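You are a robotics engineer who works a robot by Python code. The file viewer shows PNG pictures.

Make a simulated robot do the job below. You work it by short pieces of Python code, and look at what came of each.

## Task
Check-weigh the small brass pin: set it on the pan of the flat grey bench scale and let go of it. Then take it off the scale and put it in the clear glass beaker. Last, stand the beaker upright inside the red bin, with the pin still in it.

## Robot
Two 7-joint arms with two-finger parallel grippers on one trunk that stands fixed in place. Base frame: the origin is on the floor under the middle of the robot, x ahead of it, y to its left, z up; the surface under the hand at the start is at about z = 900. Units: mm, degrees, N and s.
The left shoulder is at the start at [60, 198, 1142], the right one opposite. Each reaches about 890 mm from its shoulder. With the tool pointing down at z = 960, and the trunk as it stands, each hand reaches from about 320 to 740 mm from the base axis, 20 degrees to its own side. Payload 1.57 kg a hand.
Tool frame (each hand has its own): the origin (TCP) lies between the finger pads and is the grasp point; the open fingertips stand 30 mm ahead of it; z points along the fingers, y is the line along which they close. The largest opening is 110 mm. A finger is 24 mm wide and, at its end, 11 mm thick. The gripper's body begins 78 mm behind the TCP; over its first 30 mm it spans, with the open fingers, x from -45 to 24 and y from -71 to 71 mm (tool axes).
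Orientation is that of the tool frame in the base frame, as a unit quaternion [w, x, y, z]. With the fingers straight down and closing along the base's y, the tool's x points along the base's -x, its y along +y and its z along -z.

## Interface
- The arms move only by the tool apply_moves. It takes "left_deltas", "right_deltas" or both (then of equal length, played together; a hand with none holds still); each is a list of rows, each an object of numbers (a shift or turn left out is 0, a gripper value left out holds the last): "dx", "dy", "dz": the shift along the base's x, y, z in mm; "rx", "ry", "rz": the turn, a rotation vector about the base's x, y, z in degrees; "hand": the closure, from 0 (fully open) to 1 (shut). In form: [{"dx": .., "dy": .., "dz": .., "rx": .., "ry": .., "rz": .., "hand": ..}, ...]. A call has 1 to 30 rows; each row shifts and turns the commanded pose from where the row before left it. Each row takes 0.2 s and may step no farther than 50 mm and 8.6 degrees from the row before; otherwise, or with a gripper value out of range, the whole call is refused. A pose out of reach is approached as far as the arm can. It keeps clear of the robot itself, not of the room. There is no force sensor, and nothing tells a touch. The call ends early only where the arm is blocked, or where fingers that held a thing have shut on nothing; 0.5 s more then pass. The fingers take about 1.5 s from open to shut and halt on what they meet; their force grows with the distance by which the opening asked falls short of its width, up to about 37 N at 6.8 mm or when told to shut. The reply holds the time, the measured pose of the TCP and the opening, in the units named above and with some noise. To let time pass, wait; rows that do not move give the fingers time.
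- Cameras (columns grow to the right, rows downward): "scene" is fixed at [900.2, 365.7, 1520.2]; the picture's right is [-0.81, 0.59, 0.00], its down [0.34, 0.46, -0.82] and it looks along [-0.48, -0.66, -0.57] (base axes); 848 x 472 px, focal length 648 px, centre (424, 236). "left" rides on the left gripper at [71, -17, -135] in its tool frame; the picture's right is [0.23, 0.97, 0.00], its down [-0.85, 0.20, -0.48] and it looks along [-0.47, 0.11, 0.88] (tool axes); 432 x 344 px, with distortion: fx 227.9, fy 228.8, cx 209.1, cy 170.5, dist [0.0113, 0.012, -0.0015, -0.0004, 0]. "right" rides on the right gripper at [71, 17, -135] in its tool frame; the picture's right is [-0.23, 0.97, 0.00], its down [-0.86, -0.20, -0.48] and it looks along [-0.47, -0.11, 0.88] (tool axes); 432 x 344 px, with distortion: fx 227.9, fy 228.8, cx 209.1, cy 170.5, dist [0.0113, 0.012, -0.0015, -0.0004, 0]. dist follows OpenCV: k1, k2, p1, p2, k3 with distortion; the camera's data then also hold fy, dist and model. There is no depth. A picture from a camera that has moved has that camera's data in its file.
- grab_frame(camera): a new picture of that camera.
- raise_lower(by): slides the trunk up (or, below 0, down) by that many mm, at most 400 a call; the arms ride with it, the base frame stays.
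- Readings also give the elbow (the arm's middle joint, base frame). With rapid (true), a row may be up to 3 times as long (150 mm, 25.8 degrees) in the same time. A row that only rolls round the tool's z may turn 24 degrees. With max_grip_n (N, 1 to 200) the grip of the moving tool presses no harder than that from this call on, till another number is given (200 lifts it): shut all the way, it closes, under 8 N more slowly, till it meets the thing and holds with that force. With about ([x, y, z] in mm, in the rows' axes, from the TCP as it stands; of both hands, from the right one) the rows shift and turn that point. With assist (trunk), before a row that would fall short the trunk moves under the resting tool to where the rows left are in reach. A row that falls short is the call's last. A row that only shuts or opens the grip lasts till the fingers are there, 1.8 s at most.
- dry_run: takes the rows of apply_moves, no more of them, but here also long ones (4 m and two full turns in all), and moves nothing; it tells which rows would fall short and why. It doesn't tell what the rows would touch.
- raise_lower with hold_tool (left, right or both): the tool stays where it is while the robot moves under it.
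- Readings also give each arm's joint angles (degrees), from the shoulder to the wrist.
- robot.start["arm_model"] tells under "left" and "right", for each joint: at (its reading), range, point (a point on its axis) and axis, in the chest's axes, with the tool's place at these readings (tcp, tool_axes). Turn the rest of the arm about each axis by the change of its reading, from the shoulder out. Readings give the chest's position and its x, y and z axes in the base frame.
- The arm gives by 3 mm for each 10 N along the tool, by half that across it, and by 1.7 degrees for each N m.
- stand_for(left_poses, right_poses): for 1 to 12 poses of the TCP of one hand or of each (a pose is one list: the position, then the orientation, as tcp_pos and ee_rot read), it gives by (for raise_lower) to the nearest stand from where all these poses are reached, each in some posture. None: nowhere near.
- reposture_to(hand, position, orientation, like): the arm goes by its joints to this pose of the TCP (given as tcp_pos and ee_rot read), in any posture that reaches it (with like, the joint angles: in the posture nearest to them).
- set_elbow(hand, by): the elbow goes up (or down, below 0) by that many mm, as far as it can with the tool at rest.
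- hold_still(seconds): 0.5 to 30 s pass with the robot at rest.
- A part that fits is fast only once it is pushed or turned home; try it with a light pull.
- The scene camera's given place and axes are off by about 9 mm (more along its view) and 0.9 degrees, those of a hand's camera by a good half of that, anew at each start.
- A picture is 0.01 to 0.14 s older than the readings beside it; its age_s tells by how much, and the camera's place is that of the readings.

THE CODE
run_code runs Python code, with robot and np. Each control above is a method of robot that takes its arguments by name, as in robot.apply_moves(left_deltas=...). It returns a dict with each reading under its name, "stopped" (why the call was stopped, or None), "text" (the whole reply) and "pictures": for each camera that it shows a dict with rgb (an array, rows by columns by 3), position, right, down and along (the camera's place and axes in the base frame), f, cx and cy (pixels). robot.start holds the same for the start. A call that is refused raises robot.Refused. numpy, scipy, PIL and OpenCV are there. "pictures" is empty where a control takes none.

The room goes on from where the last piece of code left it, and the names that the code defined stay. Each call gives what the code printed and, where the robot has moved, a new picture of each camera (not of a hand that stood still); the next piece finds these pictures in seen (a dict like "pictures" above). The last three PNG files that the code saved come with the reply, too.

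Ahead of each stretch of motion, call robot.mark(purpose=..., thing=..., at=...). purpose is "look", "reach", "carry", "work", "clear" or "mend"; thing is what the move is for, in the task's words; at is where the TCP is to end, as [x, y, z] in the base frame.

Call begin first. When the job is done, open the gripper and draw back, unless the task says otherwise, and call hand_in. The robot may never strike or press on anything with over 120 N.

Request:
begin()

```text
The code runs in /workdir/runs/start0.
time_s: 0.0
left_tcp_pos: [389.1, 45.6, 1185.4]
left_ee_rot: [0.001, -0.001, 1.0, -0.001]
left_finger_gap: 109.7
left_joint angles: [-74.2, 10.7, -42.1, 102.0, -10.0, 80.8, 34.5]
left_elbow: [104.5, 229.2, 1446.5]
right_tcp_pos: [360.4, -290.1, 1184.7]
right_ee_rot: [0.001, 0.0, 1.0, 0.001]
right_finger_gap: 110.2
right_joint angles: [58.9, -22.8, 46.5, 111.0, -3.1, 80.1, -13.7]
right_elbow: [32.1, -209.1, 1451.4]
trunk travel left (down, up): [-590.0, 0.0]
chest position: [1.1, -0.2, 1141.4]
chest axes: [[1.0, 0.0, -0.0008], [0.0, 1.0, 0.0004], [0.0008, -0.0004, 1.0]]
at 0 s; pictures: scene, right, left
```

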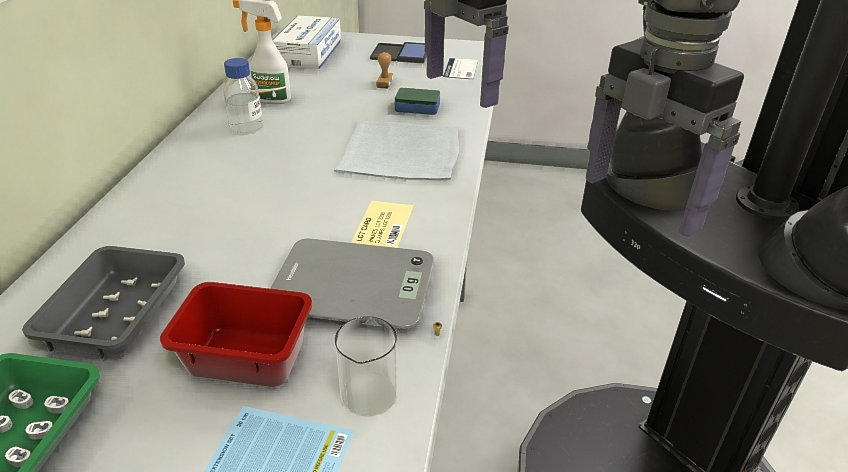

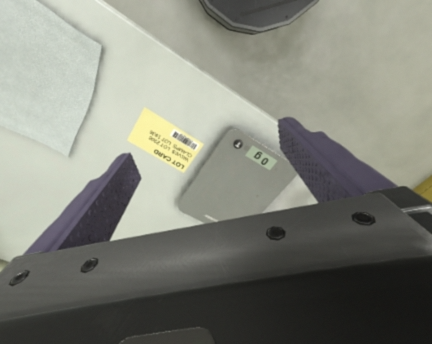

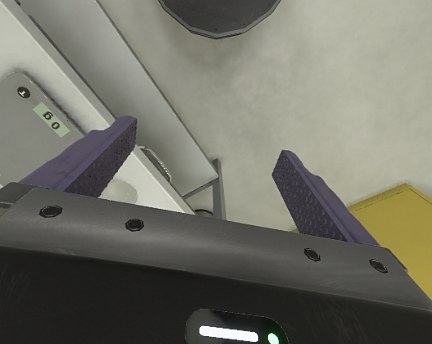

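```python
from PIL import Image
import cv2
S=robot.start
print(S.keys())
for k,p in S['pictures'].items():
    print(k,{a:b for a,b in p.items() if a!='rgb'})
print(S['arm_model'])
def up(p,box,s,name):
    im=Image.fromarray(np.asarray(p['rgb']).astype(np.uint8)).crop(box)
    im=im.resize((im.width*s,im.height*s),Image.LANCZOS); im.save(name)
up(S['pictures']['scene'],(250,210,480,440),5,'a.png')
up(S['pictures']['right'],(0,0,432,344),3,'b.png')
up(S['pictures']['left'],(0,0,432,344),3,'c.png')
```

```text
dict_keys(['stopped', 'text', 'time_s', 'left_tcp_pos', 'left_ee_rot', 'left_finger_gap', 'left_joint angles', 'left_elbow', 'right_tcp_pos', 'right_ee_rot', 'right_finger_gap', 'right_joint angles', 'right_elbow', 'trunk travel left (down, up)', 'chest position', 'chest axes', 'pictures', 'arm_model'])
scene {'position': array([ 900.2,  365.7, 1520.2]), 'right': array([-0.8096,  0.587 ,  0.    ]), 'down': array([ 0.3364,  0.4639, -0.8196]), 'along': array([-0.4811, -0.6635, -0.573 ]), 'f': 648.4, 'cx': 424.0, 'cy': 236.0, 'age_s': 0.029}
right {'position': array([ 290.5, -273.9, 1320.8]), 'right': array([2.274e-01, 9.738e-01, 6.000e-04]), 'down': array([ 0.8555, -0.2   ,  0.4776]), 'along': array([ 0.4653, -0.1081, -0.8785]), 'f': 227.9, 'cx': 209.1, 'cy': 170.5, 'fy': 228.8, 'dist': array([ 0.0113,  0.012 , -0.0015, -0.0004,  0.    ]), 'model': 'radial', 'age_s': 0.032}
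left {'position': array([ 318.8,   28.9, 1322. ]), 'right': array([-2.282e-01,  9.736e-01, -7.000e-04]), 'down': array([0.8537, 0.2005, 0.4807]), 'along': array([ 0.4682,  0.109 , -0.8768]), 'f': 227.9, 'cx': 209.1, 'cy': 170.5, 'fy': 228.8, 'dist': array([ 0.0113,  0.012 , -0.0015, -0.0004,  0.    ]), 'model': 'radial', 'age_s': 0.025}
{'left': {'at': [-74.2, 10.66, -42.08, 102.04, -9.98, 80.78, 34.49], 'range': [[-129.0, 129.0], [-84.0, 118.0], [-147.0, 147.0], [2.0, 147.0], [-164.0, 164.0], [-81.0, 81.0], [-172.0, 172.0]], 'point': [[59.2, 143.8, -150.3], [59.0, 198.8, 0.2], [63.6, 214.5, 91.2], [104.7, 231.9, 305.2], [200.1, 174.0, 323.5], [385.7, 46.8, 287.9], [386.0, 46.7, 217.9]], 'axis': [[-0.0008, 0.3432, 0.9393], [0.9623, 0.2557, -0.0926], [-0.0495, -0.1701, -0.9842], [0.5349, 0.8276, -0.17], [-0.8146, 0.5586, 0.1564], [0.5657, 0.8246, 0.0012], [-0.0038, 0.0012, 1.0]], 'slides': [False, False, False, False, False, False, False], 'tcp': [386.6, 46.5, 44.9], 'tool_axes': [[-1.0, -0.0006, -0.0038], [-0.0006, 1.0, -0.0012], [0.0038, -0.0012, -1.0]]}, 'right': {'at': [58.93, -22.77, 46.48, 111.01, -3.07, 80.11, -13.68], 'range': [[-129.0, 129.0], [-84.0, 118.0], [-147.0, 147.0], [2.0, 147.0], [-164.0, 164.0], [-81.0, 81.0], [-172.0, 172.0]], 'point': [[59.2, -143.1, -150.2], [59.0, -198.0, 0.4], [40.5, -198.4, 90.9], [31.5, -208.4, 309.1], [139.6, -236.7, 326.2], [357.8, -289.7, 287.3], [357.8, -289.6, 217.3]], 'axis': [[0.0008, 0.3426, -0.9395], [0.8564, 0.4849, 0.1775], [-0.2006, -0.0044, 0.9797], [0.2447, 0.9681, 0.0545], [0.9575, -0.2324, -0.171], [0.2362, 0.9717, 0.0017], [0.001, 0.0015, -1.0]], 'slides': [False, False, False, False, False, False, False], 'tcp': [358.0, -289.3, 44.3], 'tool_axes': [[-1.0, -0.0004, -0.0011], [-0.0004, 1.0, 0.0015], [0.001, 0.0015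, -1.0]]}}
at 0 s; pictures: a.png, b.png, c.png
```

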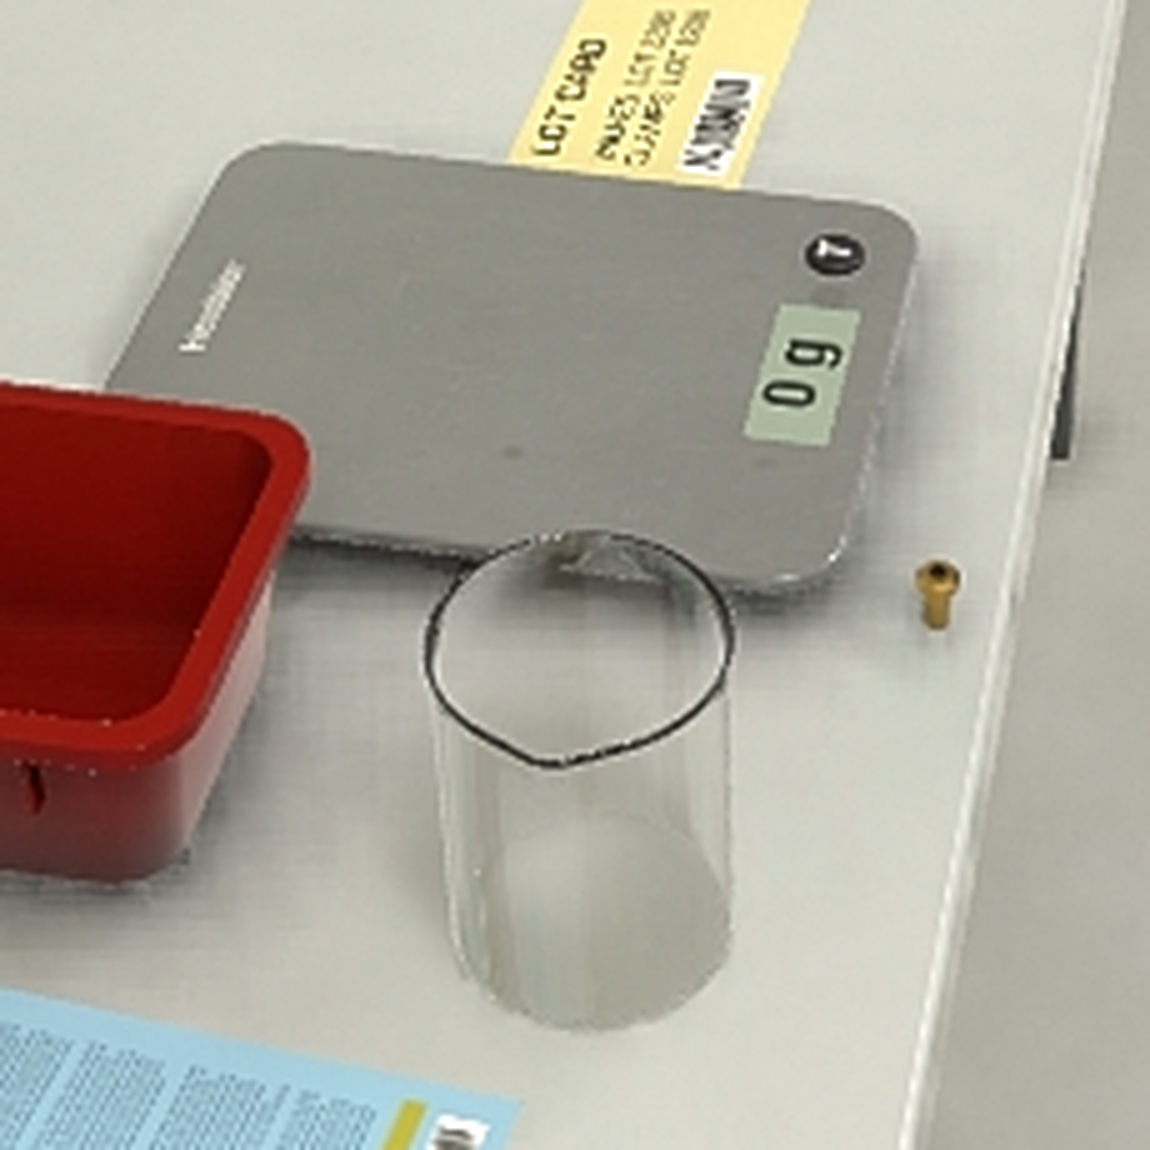

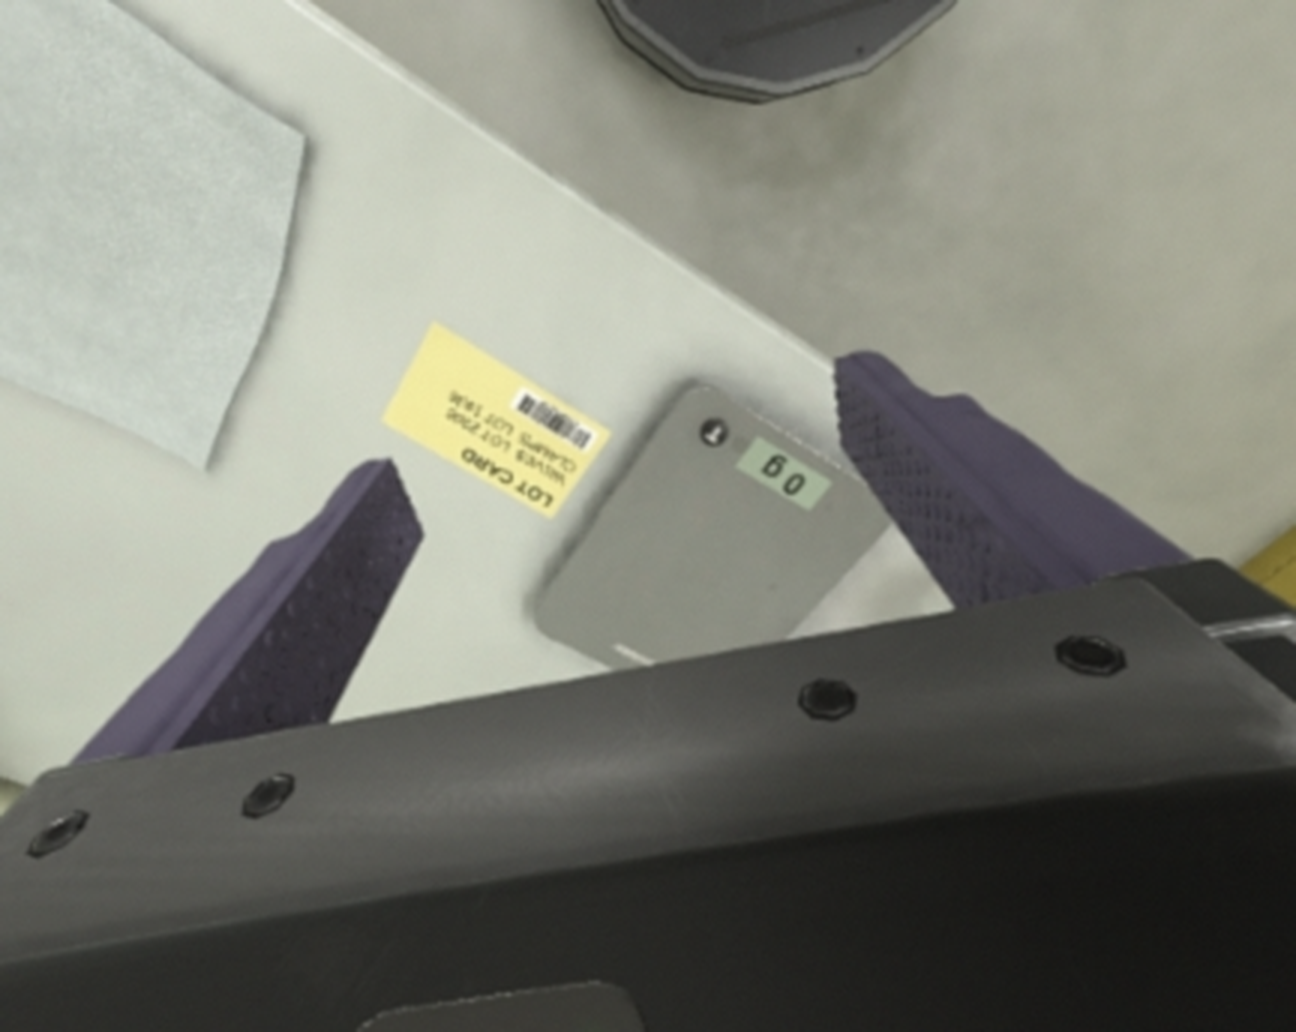

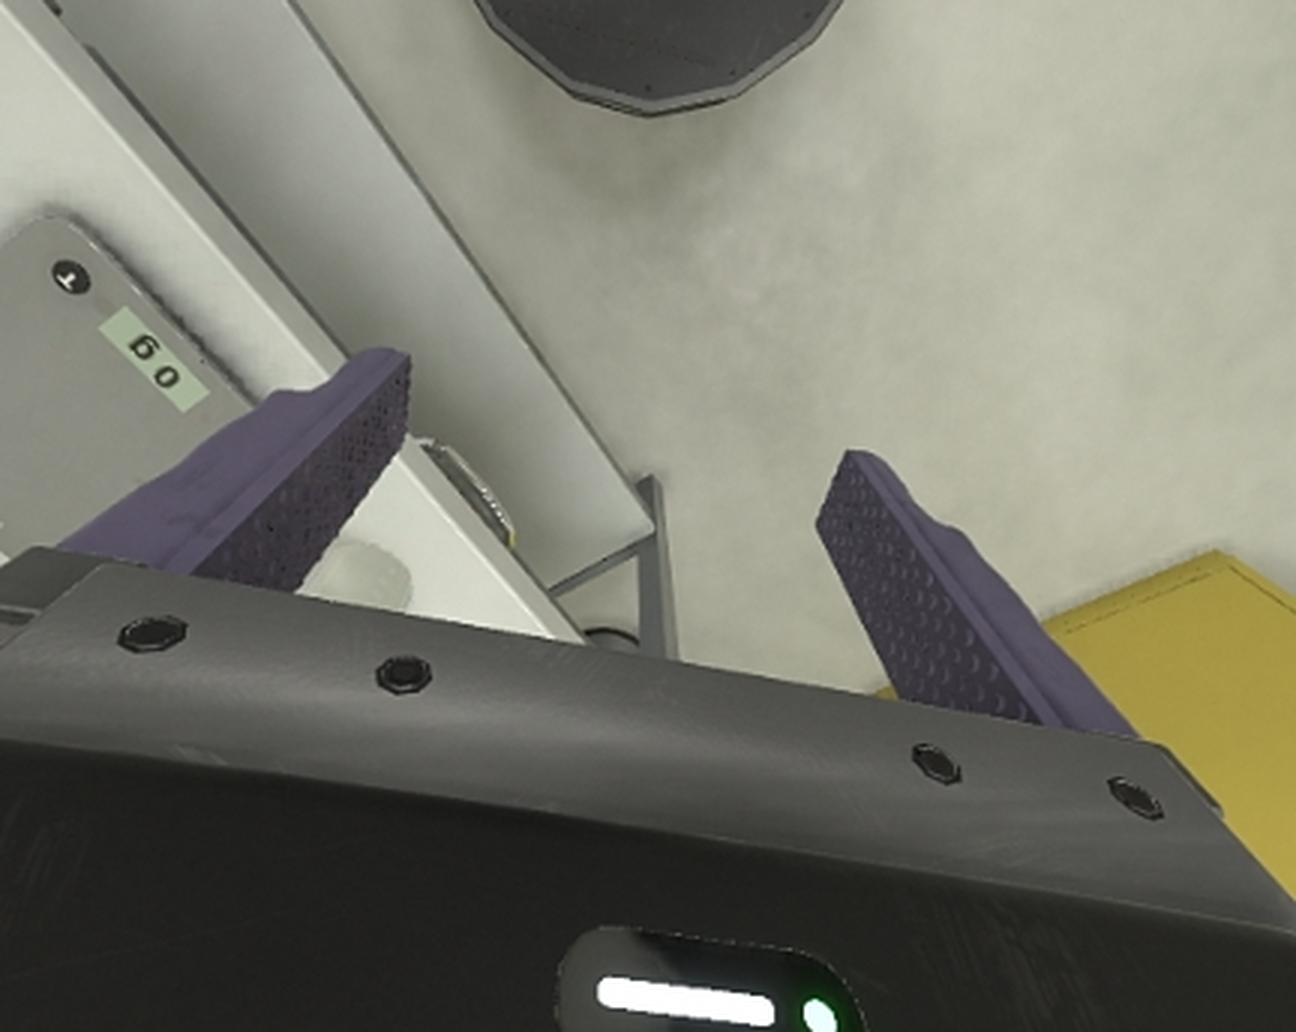

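```python
def ray(p,u,v):
    if 'dist' in p:
        K=np.array([[p['f'],0,p['cx']],[0,p['fy'],p['cy']],[0,0,1.]])
        x,y=cv2.undistortPoints(np.array([[[u,v]]],float),K,np.array(p['dist'],float))[0,0]
    else:
        x=(u-p['cx'])/p['f']; y=(v-p['cy'])/p['f']
    d=np.array(p['along'])+x*np.array(p['right'])+y*np.array(p['down'])
    return np.array(p['position'],float),d/np.linalg.norm(d)
def onz(p,u,v,z):
    o,d=ray(p,u,v); return o+d*(z-o[2])/d[2]
def proj(p,X):
    X=np.array(X,float)-p['position']
    c=np.array([X@p['right'],X@p['down'],X@p['along']])
    if 'dist' in p:
        K=np.array([[p['f'],0,p['cx']],[0,p['fy'],p['cy']],[0,0,1.]])
        return cv2.projectPoints(c.reshape(1,1,3),np.zeros(3),np.zeros(3),K,np.array(p['dist'],float))[0][0,0]
    return np.array([p['cx']+p['f']*c[0]/c[2],p['cy']+p['f']*c[1]/c[2]])
def tri(obs):
    A=np.zeros((3,3));b=np.zeros(3)
    for p,u,v in obs:
        o,d=ray(p,u,v);M=np.eye(3)-np.outer(d,d);A+=M;b+=M@o
    X=np.linalg.solve(A,b)
    return X.round(1),[ (proj(p,X)-[u,v]).round(1) for p,u,v in obs]
def avg(cam,n=8):
    fr=[robot.grab_frame(camera=cam)['pictures'][cam] for i in range(n)]
    p=dict(fr[-1]); p['rgb']=np.mean([np.asarray(f['rgb'],float) for f in fr],0)
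    return p
sc=avg('scene');L0=avg('left');R0=avg('right')
up(sc,(417,310,457,345),24,'a.png')
print('T',tri([(sc,250+835/5,210+255/5),(R0,713/3,432/3),(L0,70/3,277/3)]))
print('T sc-R',tri([(sc,250+835/5,210+255/5),(R0,713/3,432/3)]))
print('T L-R',tri([(R0,713/3,432/3),(L0,70/3,277/3)]))
print('disp',tri([(sc,250+828/5,210+446/5),(R0,831/3,482/3),(L0,210/3,392/3)]))
print('disp',tri([(sc,250+744/5,210+438/5),(R0,811/3,510/3),(L0,186/3,412/3)]))
print('card',tri([(sc,413,205),(R0,434/3,321/3)]))
print('card',tri([(sc,372,201),(R0,382/3,420/3)]))
print('cloth',tri([(sc,335,171),(R0,207/3,470/3)]))
print('cloth',tri([(sc,451,179),(R0,305/3,136/3)]))
for n,u,v in [('pin',437,333),('beaker base',369,394),('edge',434,440),('edge',474,215)]:
    print(n,onz(sc,u,v,900).round(1))
up(sc,(140,260,340,400),6,'b.png')
up(sc,(320,300,420,425),10,'c.png')
```

```text
T (array([ 456.6, -257.4,  932.6]), [array([2.5, 4.1]), array([0.8, 0.9]), array([-6.3, -1. ])])
T sc-R (array([ 455.3, -260.7,  936.5]), [array([1.9, 0.6]), array([-0.9,  1.4])])
T L-R (array([ 460.6, -258. ,  918.9]), [array([0. , 0.1]), array([-0. , -0.1])])
disp (array([ 507.3, -189.6,  931.2]), [array([2.7, 4.2]), array([1. , 0.6]), array([-5.1, -0.4])])
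disp (array([ 524.3, -204.6,  931.6]), [array([3.2, 4.5]), array([0.7, 0.6]), array([-5.4,  0. ])])
card (array([ 358.5, -406.2,  923.8]), [array([2.6, 1. ]), array([-1.4,  2.4])])
card (array([ 408.2, -460. ,  922.2]), [array([2.3, 1.4]), array([-1.4,  2.1])])
cloth (array([ 413.4, -579. ,  928.1]), [array([2.3, 2. ]), array([-2. ,  2.4])])
cloth (array([ 257.1, -432.5,  929.7]), [array([1.7, 0.5]), array([-0.9,  2. ])])
pin [ 501.7 -153.5  900. ]
beaker base [ 635.  -116.1  900. ]
edge [610.8 -13.9 900. ]
edge [ 271. -353.  900.]
at 0 s; pictures: a.png, b.png, c.png
```

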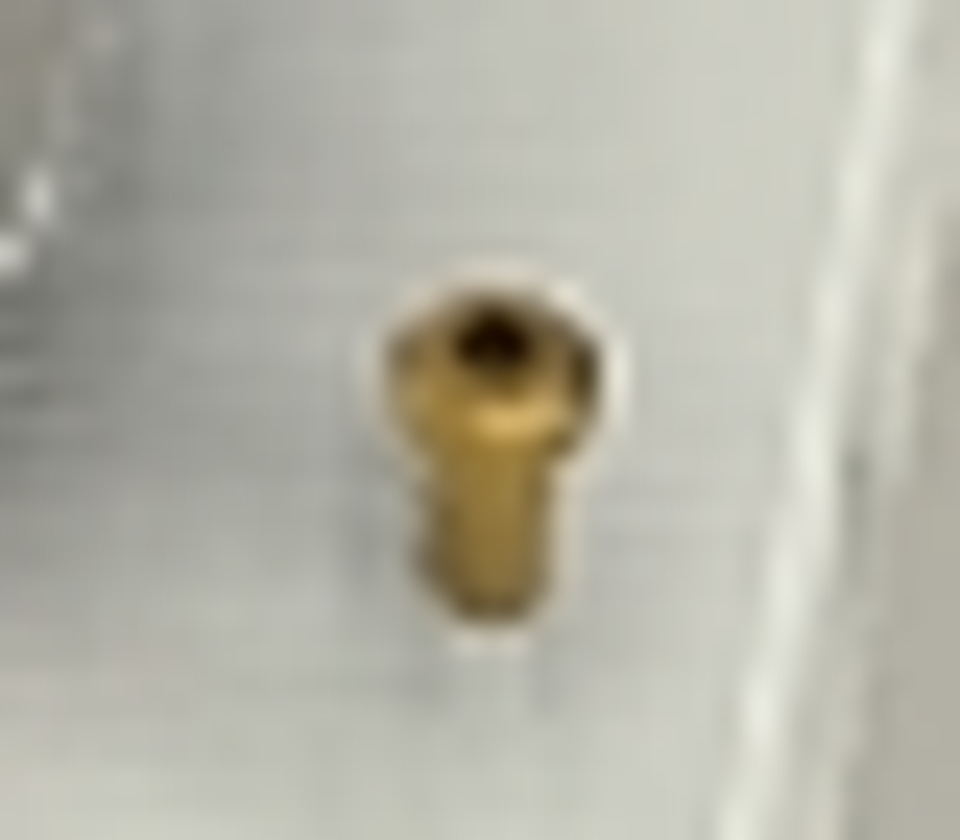

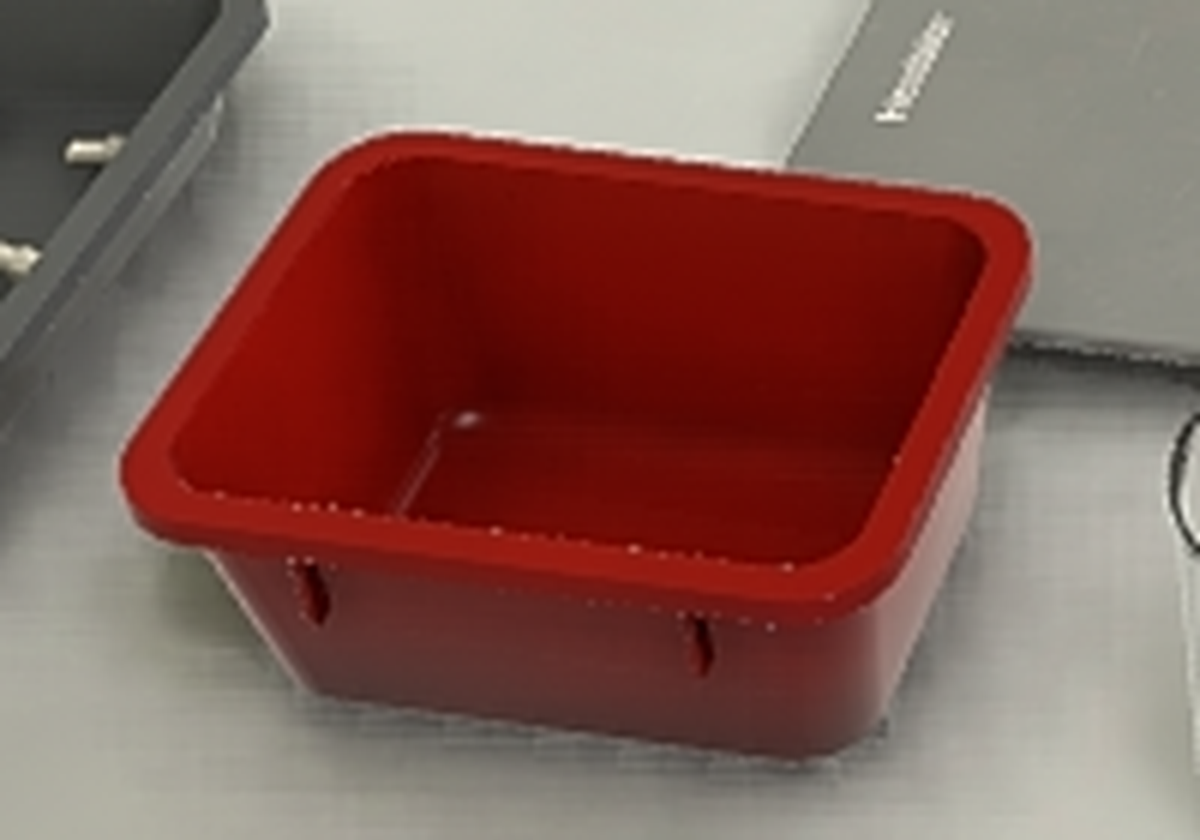

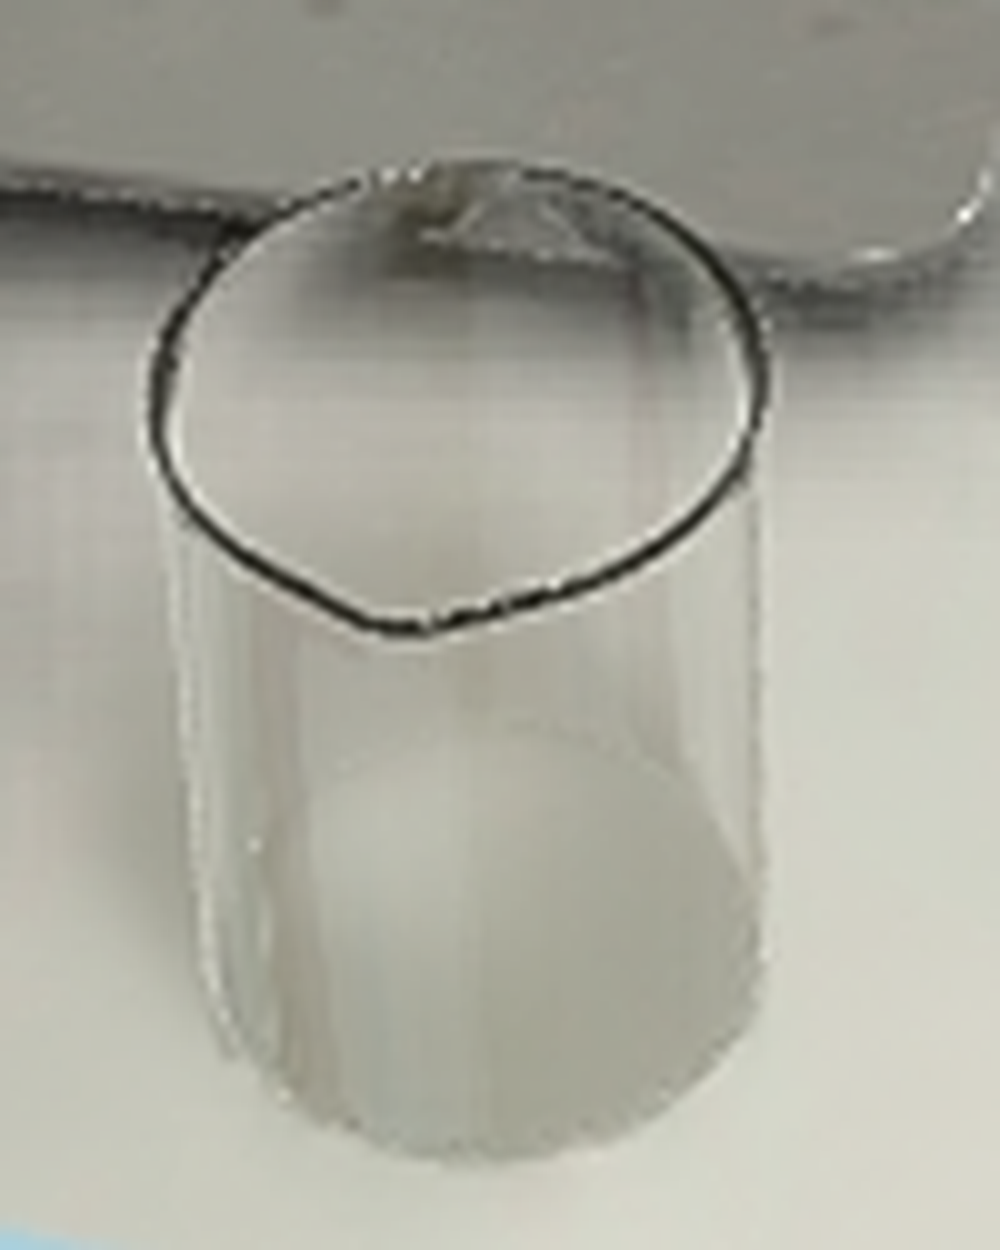

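```python
from PIL import ImageDraw
from scipy.spatial.transform import Rotation as Rot
def Rq(q): return Rot.from_quat([q[1],q[2],q[3],q[0]]).as_matrix()
def upm(p,box,s,name,pts=(),lines=(),gain=1.0,gamma=1.0):
    a=np.asarray(p['rgb'],float); a=255*np.clip(a*gain/255,0,1)**gamma
    im=Image.fromarray(a.astype(np.uint8)).crop(box)
    im=im.resize((im.width*s,im.height*s),Image.BICUBIC); d=ImageDraw.Draw(im)
    f=lambda X:tuple((proj(p,X)-box[:2])*s)
    for X in pts:
        u,v=f(X); d.ellipse([u-3,v-3,u+3,v+3],outline=(255,0,0))
    for l in lines: d.line([f(X) for X in l],fill=(0,255,0))
    im.save(name)
def tips(r,h):
    R=Rq(r[h+'_ee_rot']);t=np.array(r[h+'_tcp_pos']);g=r[h+'_finger_gap']/2
    return [t+R@np.array([x,s*(g+y),30]) for s in(-1,1) for x in(-12,12) for y in(0,11)]
upm(sc,(570,50,770,250),6,'a.png',tips(S,'left'),gamma=0.7)
upm(sc,(410,0,520,120),9,'b.png',tips(S,'right'),gamma=0.7)
upm(R0,(0,80,432,300),3,'c.png',tips(S,'right'),gamma=0.7)
```

```text
at 0 s; pictures: a.png, b.png, c.png
```

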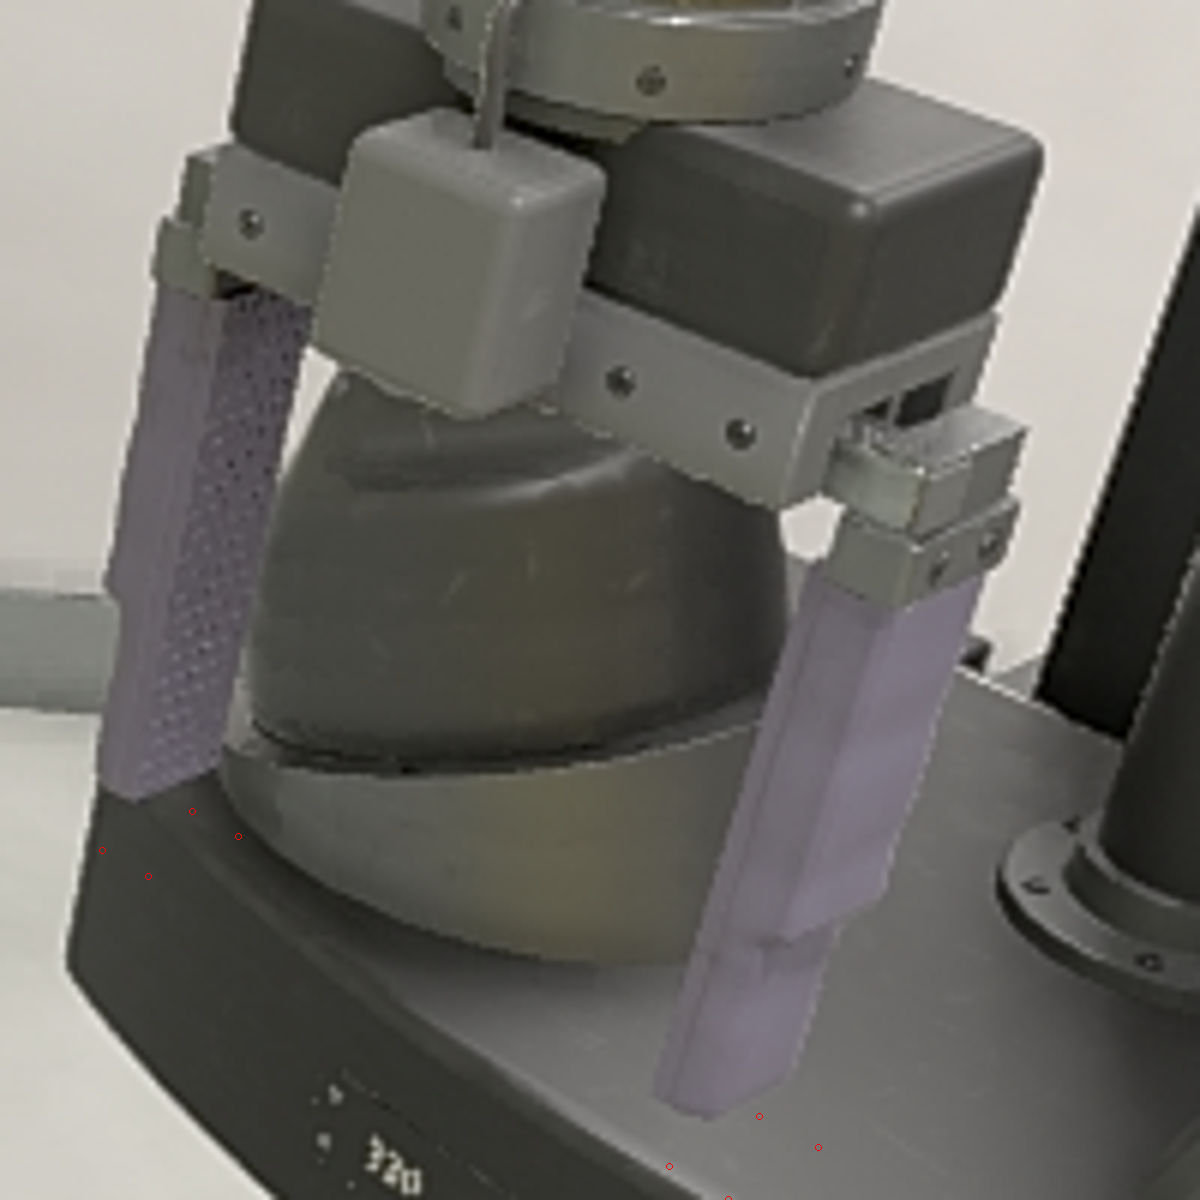

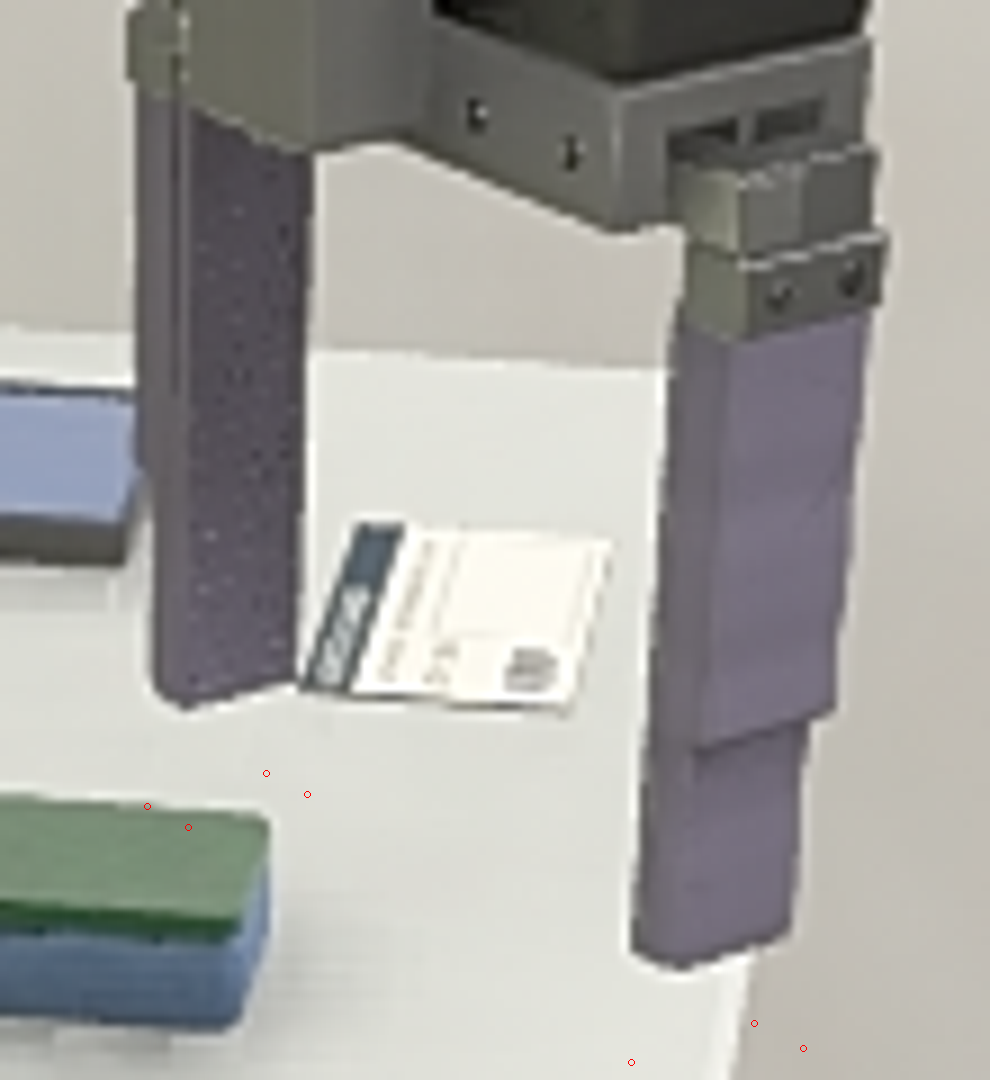

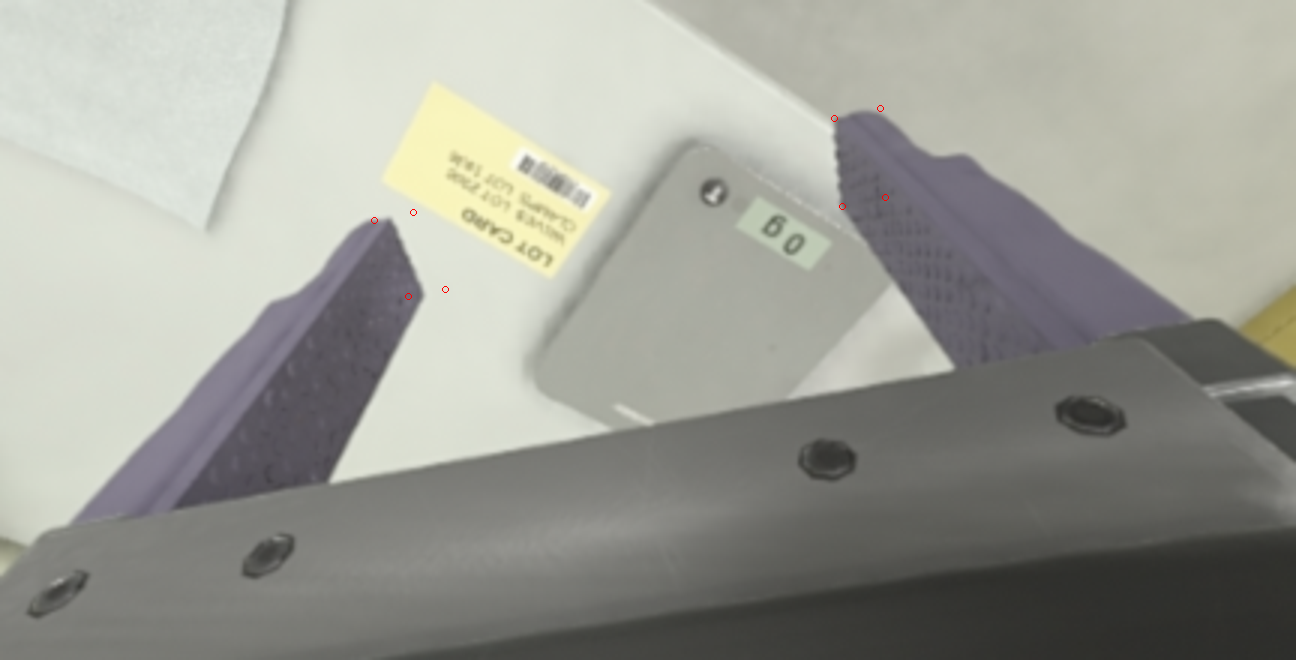

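```python
upm(L0,(0,60,320,240),5,'a.png',tips(S,'left'),gamma=0.8)
upm(R0,(50,30,330,240),5,'b.png',tips(S,'right'),gamma=0.8)
upm(sc,(260,110,500,340),6,'c.png')
```

```text
at 0 s; pictures: a.png, b.png, c.png
```

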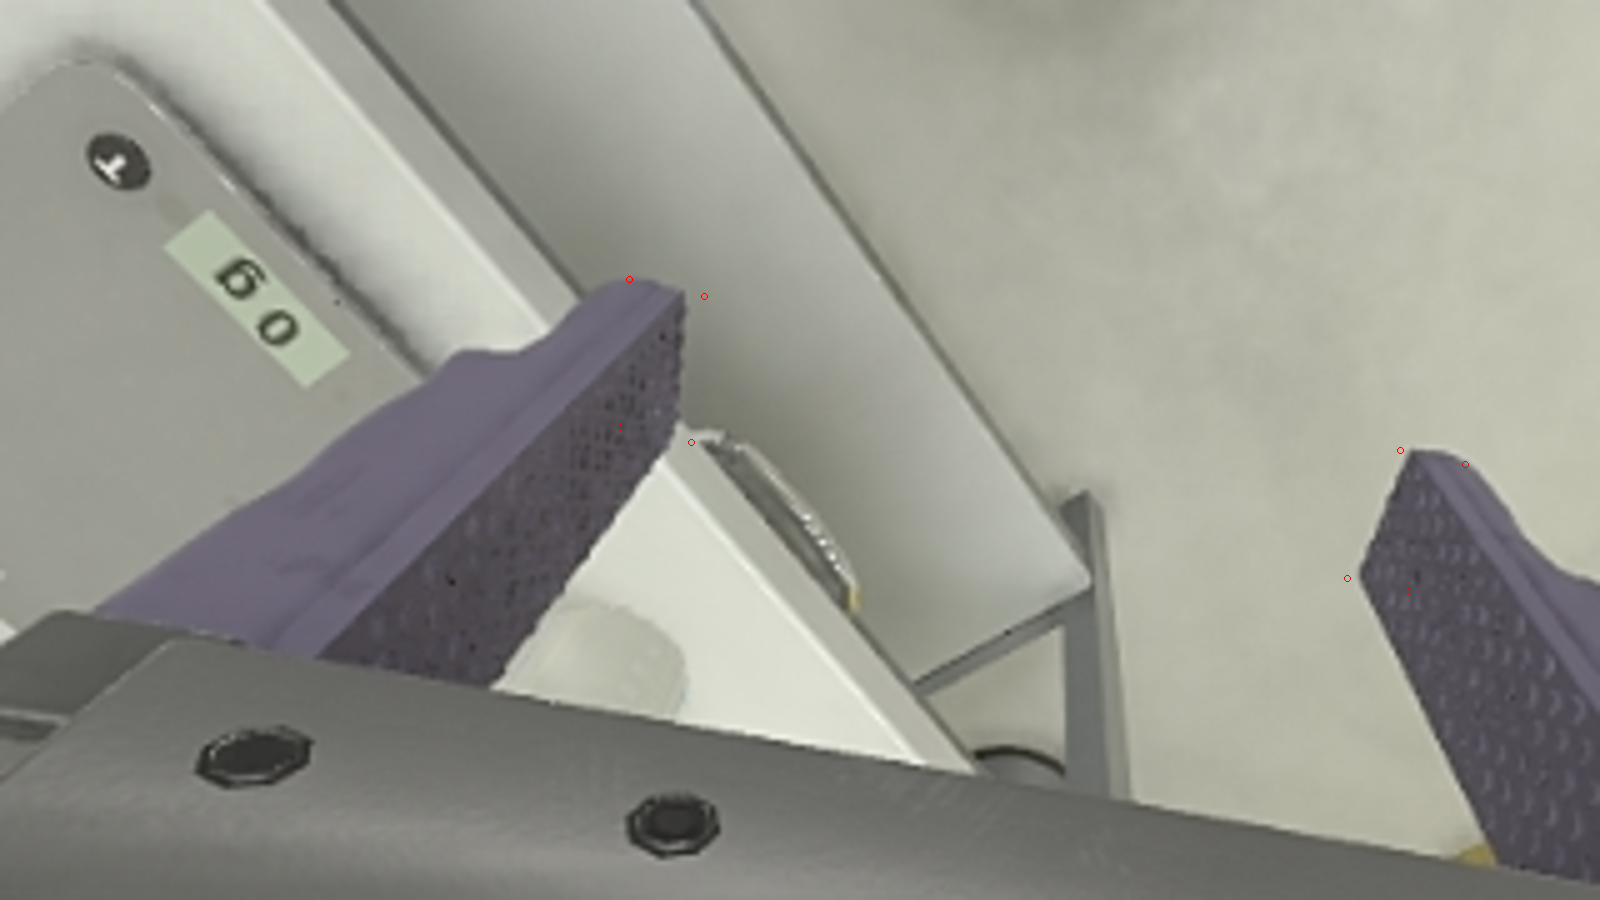

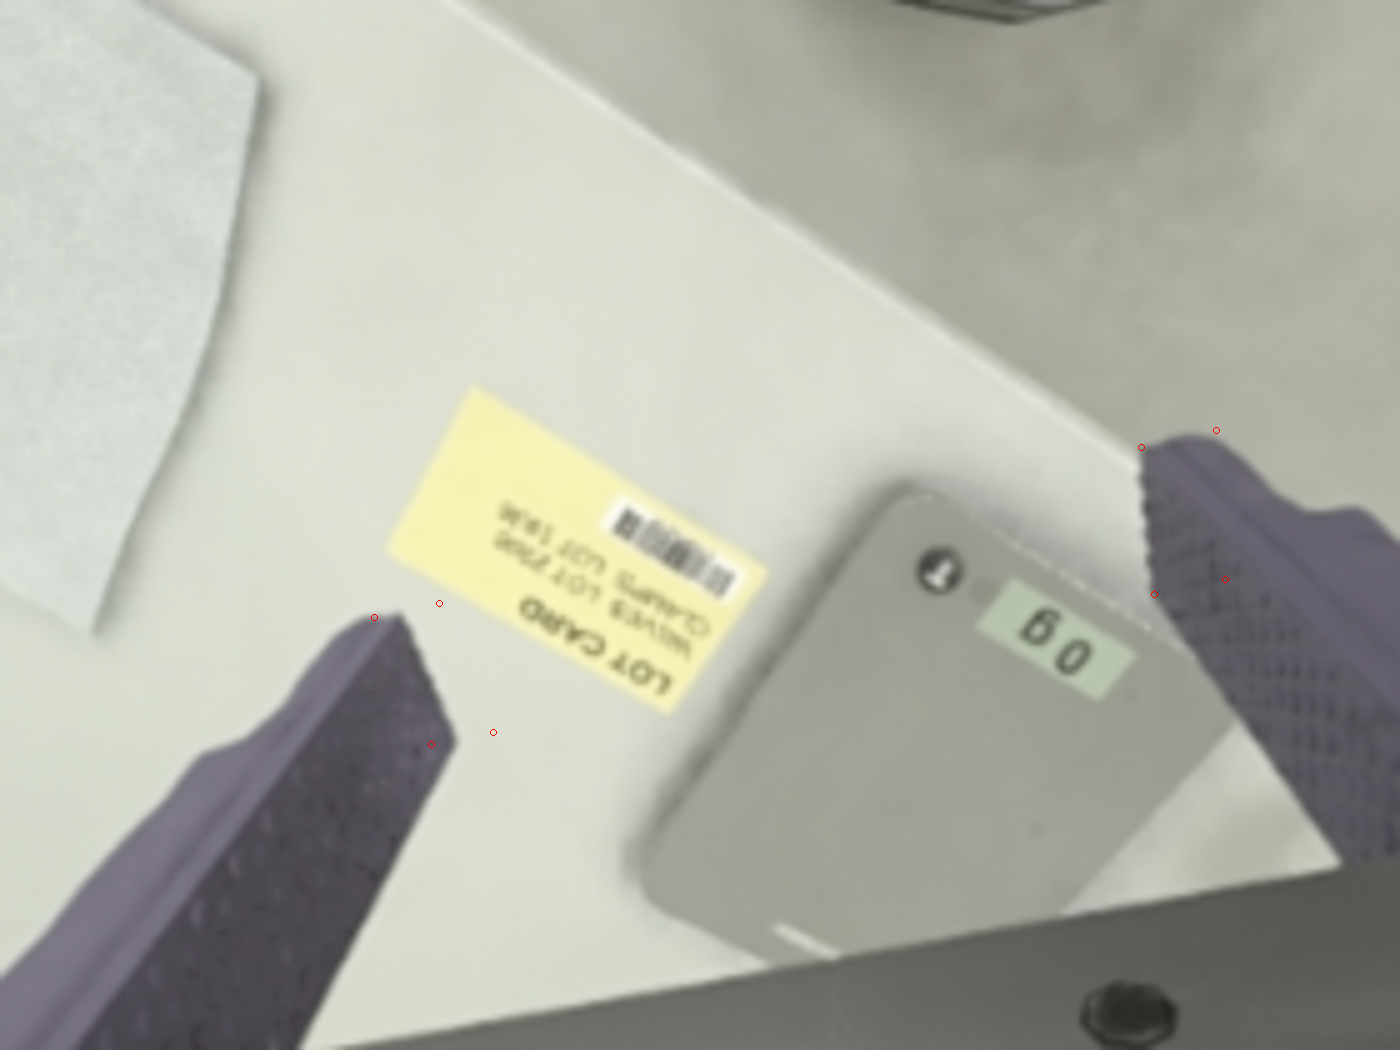

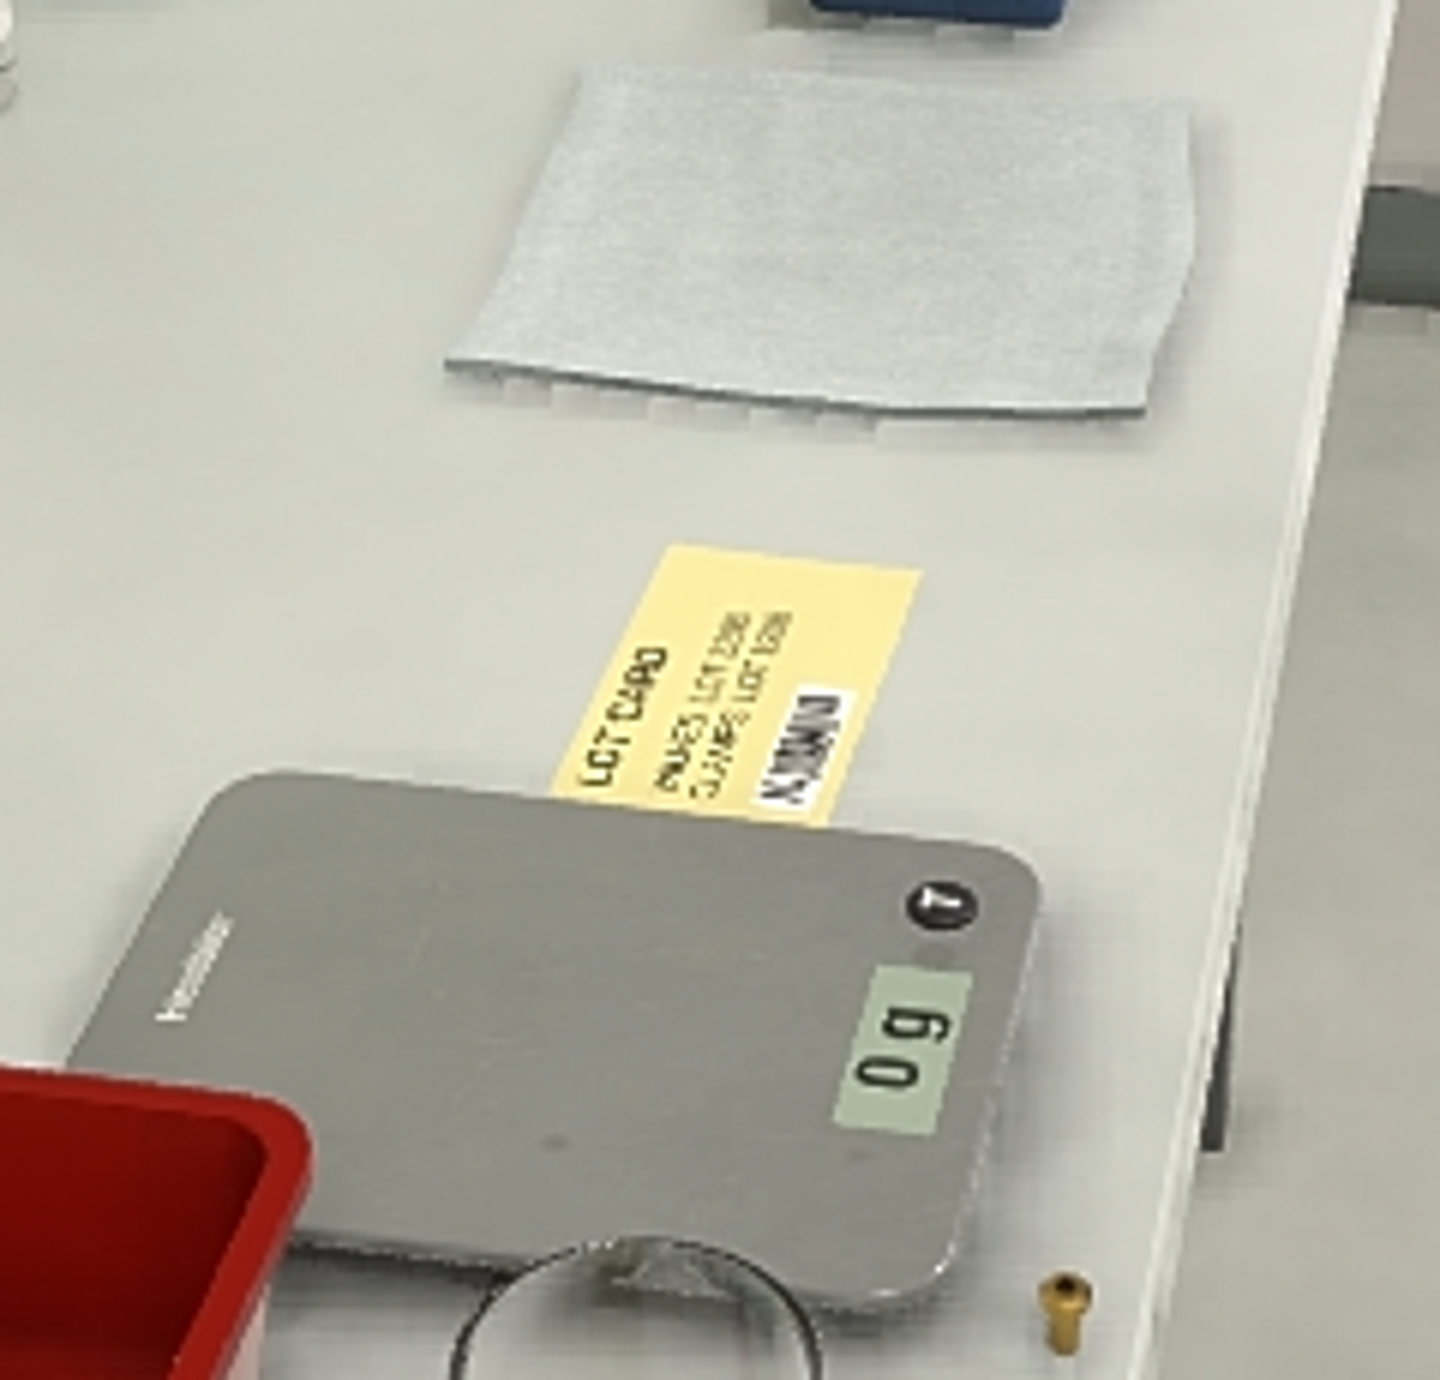

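```python
from scipy.optimize import least_squares
def corr(p,d):
    B=np.stack([p['right'],p['down'],p['along']],1).astype(float)
    q=dict(p); q['position']=np.array(p['position'],float)+B@d[:3]
    B=B@Rot.from_rotvec(np.radians(d[3:6])).as_matrix()
    q['right'],q['down'],q['along']=B.T
    return q
OBS=[] # (cam,pic,name,u,v,sig)
TIP=[] # (cam,pic,reading,hand,sx,sy,u,v,sig)
def add(cam,p,box,s,d,sig=0.5):
    for n,(u,v) in d.items(): OBS.append((cam,p,n,box[0]+u/s,box[1]+v/s,sig))
def addt(cam,p,r,h,box,s,d,sig=0.5):
    for (sx,sy),(u,v) in d.items(): TIP.append((cam,p,r,h,sx,sy,box[0]+u/s,box[1]+v/s,sig))
add('left',L0,(0,60),5,dict(T=(118,162),d1=(211,210),d2=(351,353),d3=(308,388),d4=(163,246)))
add('right',R0,(50,30),5,dict(T=(940,571),d1=(1011,576),d2=(1137,656),d3=(1102,702),d4=(975,628),c1=(473,384),c2=(385,550),k1=(259,76),k2=(94,636),spot=(1037,829)))
add('scene',sc,(260,110),6,dict(T=(942,905),d1=(973,972),d2=(934,1136),d3=(833,1125),d4=(877,964),c1=(923,571),c2=(670,544),k1=(1144,408),k2=(445,359),spot=(555,1143)))
addt('left',L0,S,'left',(0,60),5,{(1,-1):(686,291),(-1,-1):(679,432),(1,1):(1411,450),(-1,1):(1359,574)})
addt('right',R0,S,'right',(50,30),5,{(1,-1):(401,613),(-1,-1):(457,743),(1,1):(1141,449),(-1,1):(1153,594)})
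addt('scene',sc,S,'left',(570,50),6,{(-1,-1):(135,802),(1,-1):(222,765),(-1,1):(654,1093)},0.7)
addt('scene',sc,S,'right',(410,0),9,{(-1,-1):(187,711),(1,-1):(300,680),(-1,1):(632,950)},0.7)
GROUP={'d1':'s','d2':'s','d3':'s','d4':'s','spot':'s','c1':'t','c2':'t','c3':'t','c4':'t'}
CI={'scene':0,'left':6,'right':12}
def BA(zt_sig=5,verbose=True):
    names=sorted({o[2] for o in OBS})
    x0=np.r_[np.zeros(18),30,0,12,900,918]
    for n in names:
        o=[o for o in OBS if o[2]==n][0]; x0=np.r_[x0,onz(o[1],o[3],o[4],910)]
    def res(x):
        r=[]
        P={n:x[23+3*i:26+3*i] for i,n in enumerate(names)}
        for cam,p,n,u,v,s in OBS: r+=list((proj(corr(p,x[CI[cam]:CI[cam]+6]),P[n])-[u,v])/s)
        for cam,p,rd,h,sx,sy,u,v,s in TIP:
            X=np.array(rd[h+'_tcp_pos'])+Rq(rd[h+'_ee_rot'])@np.array([sx*x[20],sy*(rd[h+'_finger_gap']/2+x[19]),x[18]])
            r+=list((proj(corr(p,x[CI[cam]:CI[cam]+6]),X)-[u,v])/s)
        r+=list(x[:6]/[6,6,10,.7,.7,.7])+list(x[6:12]/[3,3,5,.4,.4,.4])+list(x[12:18]/[3,3,5,.4,.4,.4])
        r+=[(x[18]-30)/1,x[19]/1.5,(x[20]-12)/.5,(x[21]-900)/zt_sig]
        for n in names:
            if n in GROUP: r.append((P[n][2]-x[21 if GROUP[n]=='t' else 22])/0.3)
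        return np.array(r)
    s=least_squares(res,x0); x=s.x
    sd=np.sqrt(np.diag(np.linalg.pinv(s.jac.T@s.jac)))
    global CAL,PT,XB
    CAL={c:x[i:i+6] for c,i in CI.items()}; PT={n:x[23+3*i:26+3*i] for i,n in enumerate(names)}; XB=x
    if verbose:
        print({c:v.round(2) for c,v in CAL.items()}); print('tip,gap,hw,zt,zs',x[18:23].round(2),sd[18:23].round(2))
        for i,n in enumerate(names): print(n,PT[n].round(1),sd[23+3*i:26+3*i].round(1))
        print('rms',np.sqrt(np.mean(s.fun**2)))
        for i,o in enumerate(OBS+TIP):
            e=s.fun[2*i:2*i+2]
            if np.abs(e).max()>2: print('big',i,o[0],o[2] if i<len(OBS) else o[3:6],e.round(1))
np.set_printoptions(suppress=True,linewidth=150)
BA()
```

```text
{'scene': array([-2.63,  1.39, -6.94, -1.06,  0.27, -0.36]), 'left': array([ 0.63,  0.59,  3.33, -0.01, -0.13,  0.11]), 'right': array([ 2.55, -1.34,  6.32, -0.03,  0.16,  0.01])}
tip,gap,hw,zt,zs [ 29.65   0.93  11.48 900.42 919.01] [0.93 0.35 0.15 2.01 1.56]
T [ 460.8 -254.7  919.7] [1.1 1.3 1.7]
c1 [ 360.5 -404.9  900.4] [1.3 1.7 2. ]
c2 [ 412.3 -460.2  900.4] [1.3 2.  2. ]
d1 [ 469.9 -228.5  919. ] [1.1 1.2 1.6]
d2 [ 512.4 -185.8  919. ] [1.2 1.2 1.6]
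d3 [ 529.7 -201.7  919.1] [1.2 1.3 1.6]
d4 [ 487.  -245.3  919. ] [1.1 1.3 1.6]
k1 [ 256.4 -433.9  905.6] [1.5 2.1 2.7]
k2 [ 418.3 -581.8  906.9] [1.4 3.  2.5]
spot [ 585.3 -234.2  919. ] [1.3 1.6 1.6]
rms 0.40556675265174563
at 0 s; pictures: none, as the robot has not moved
```

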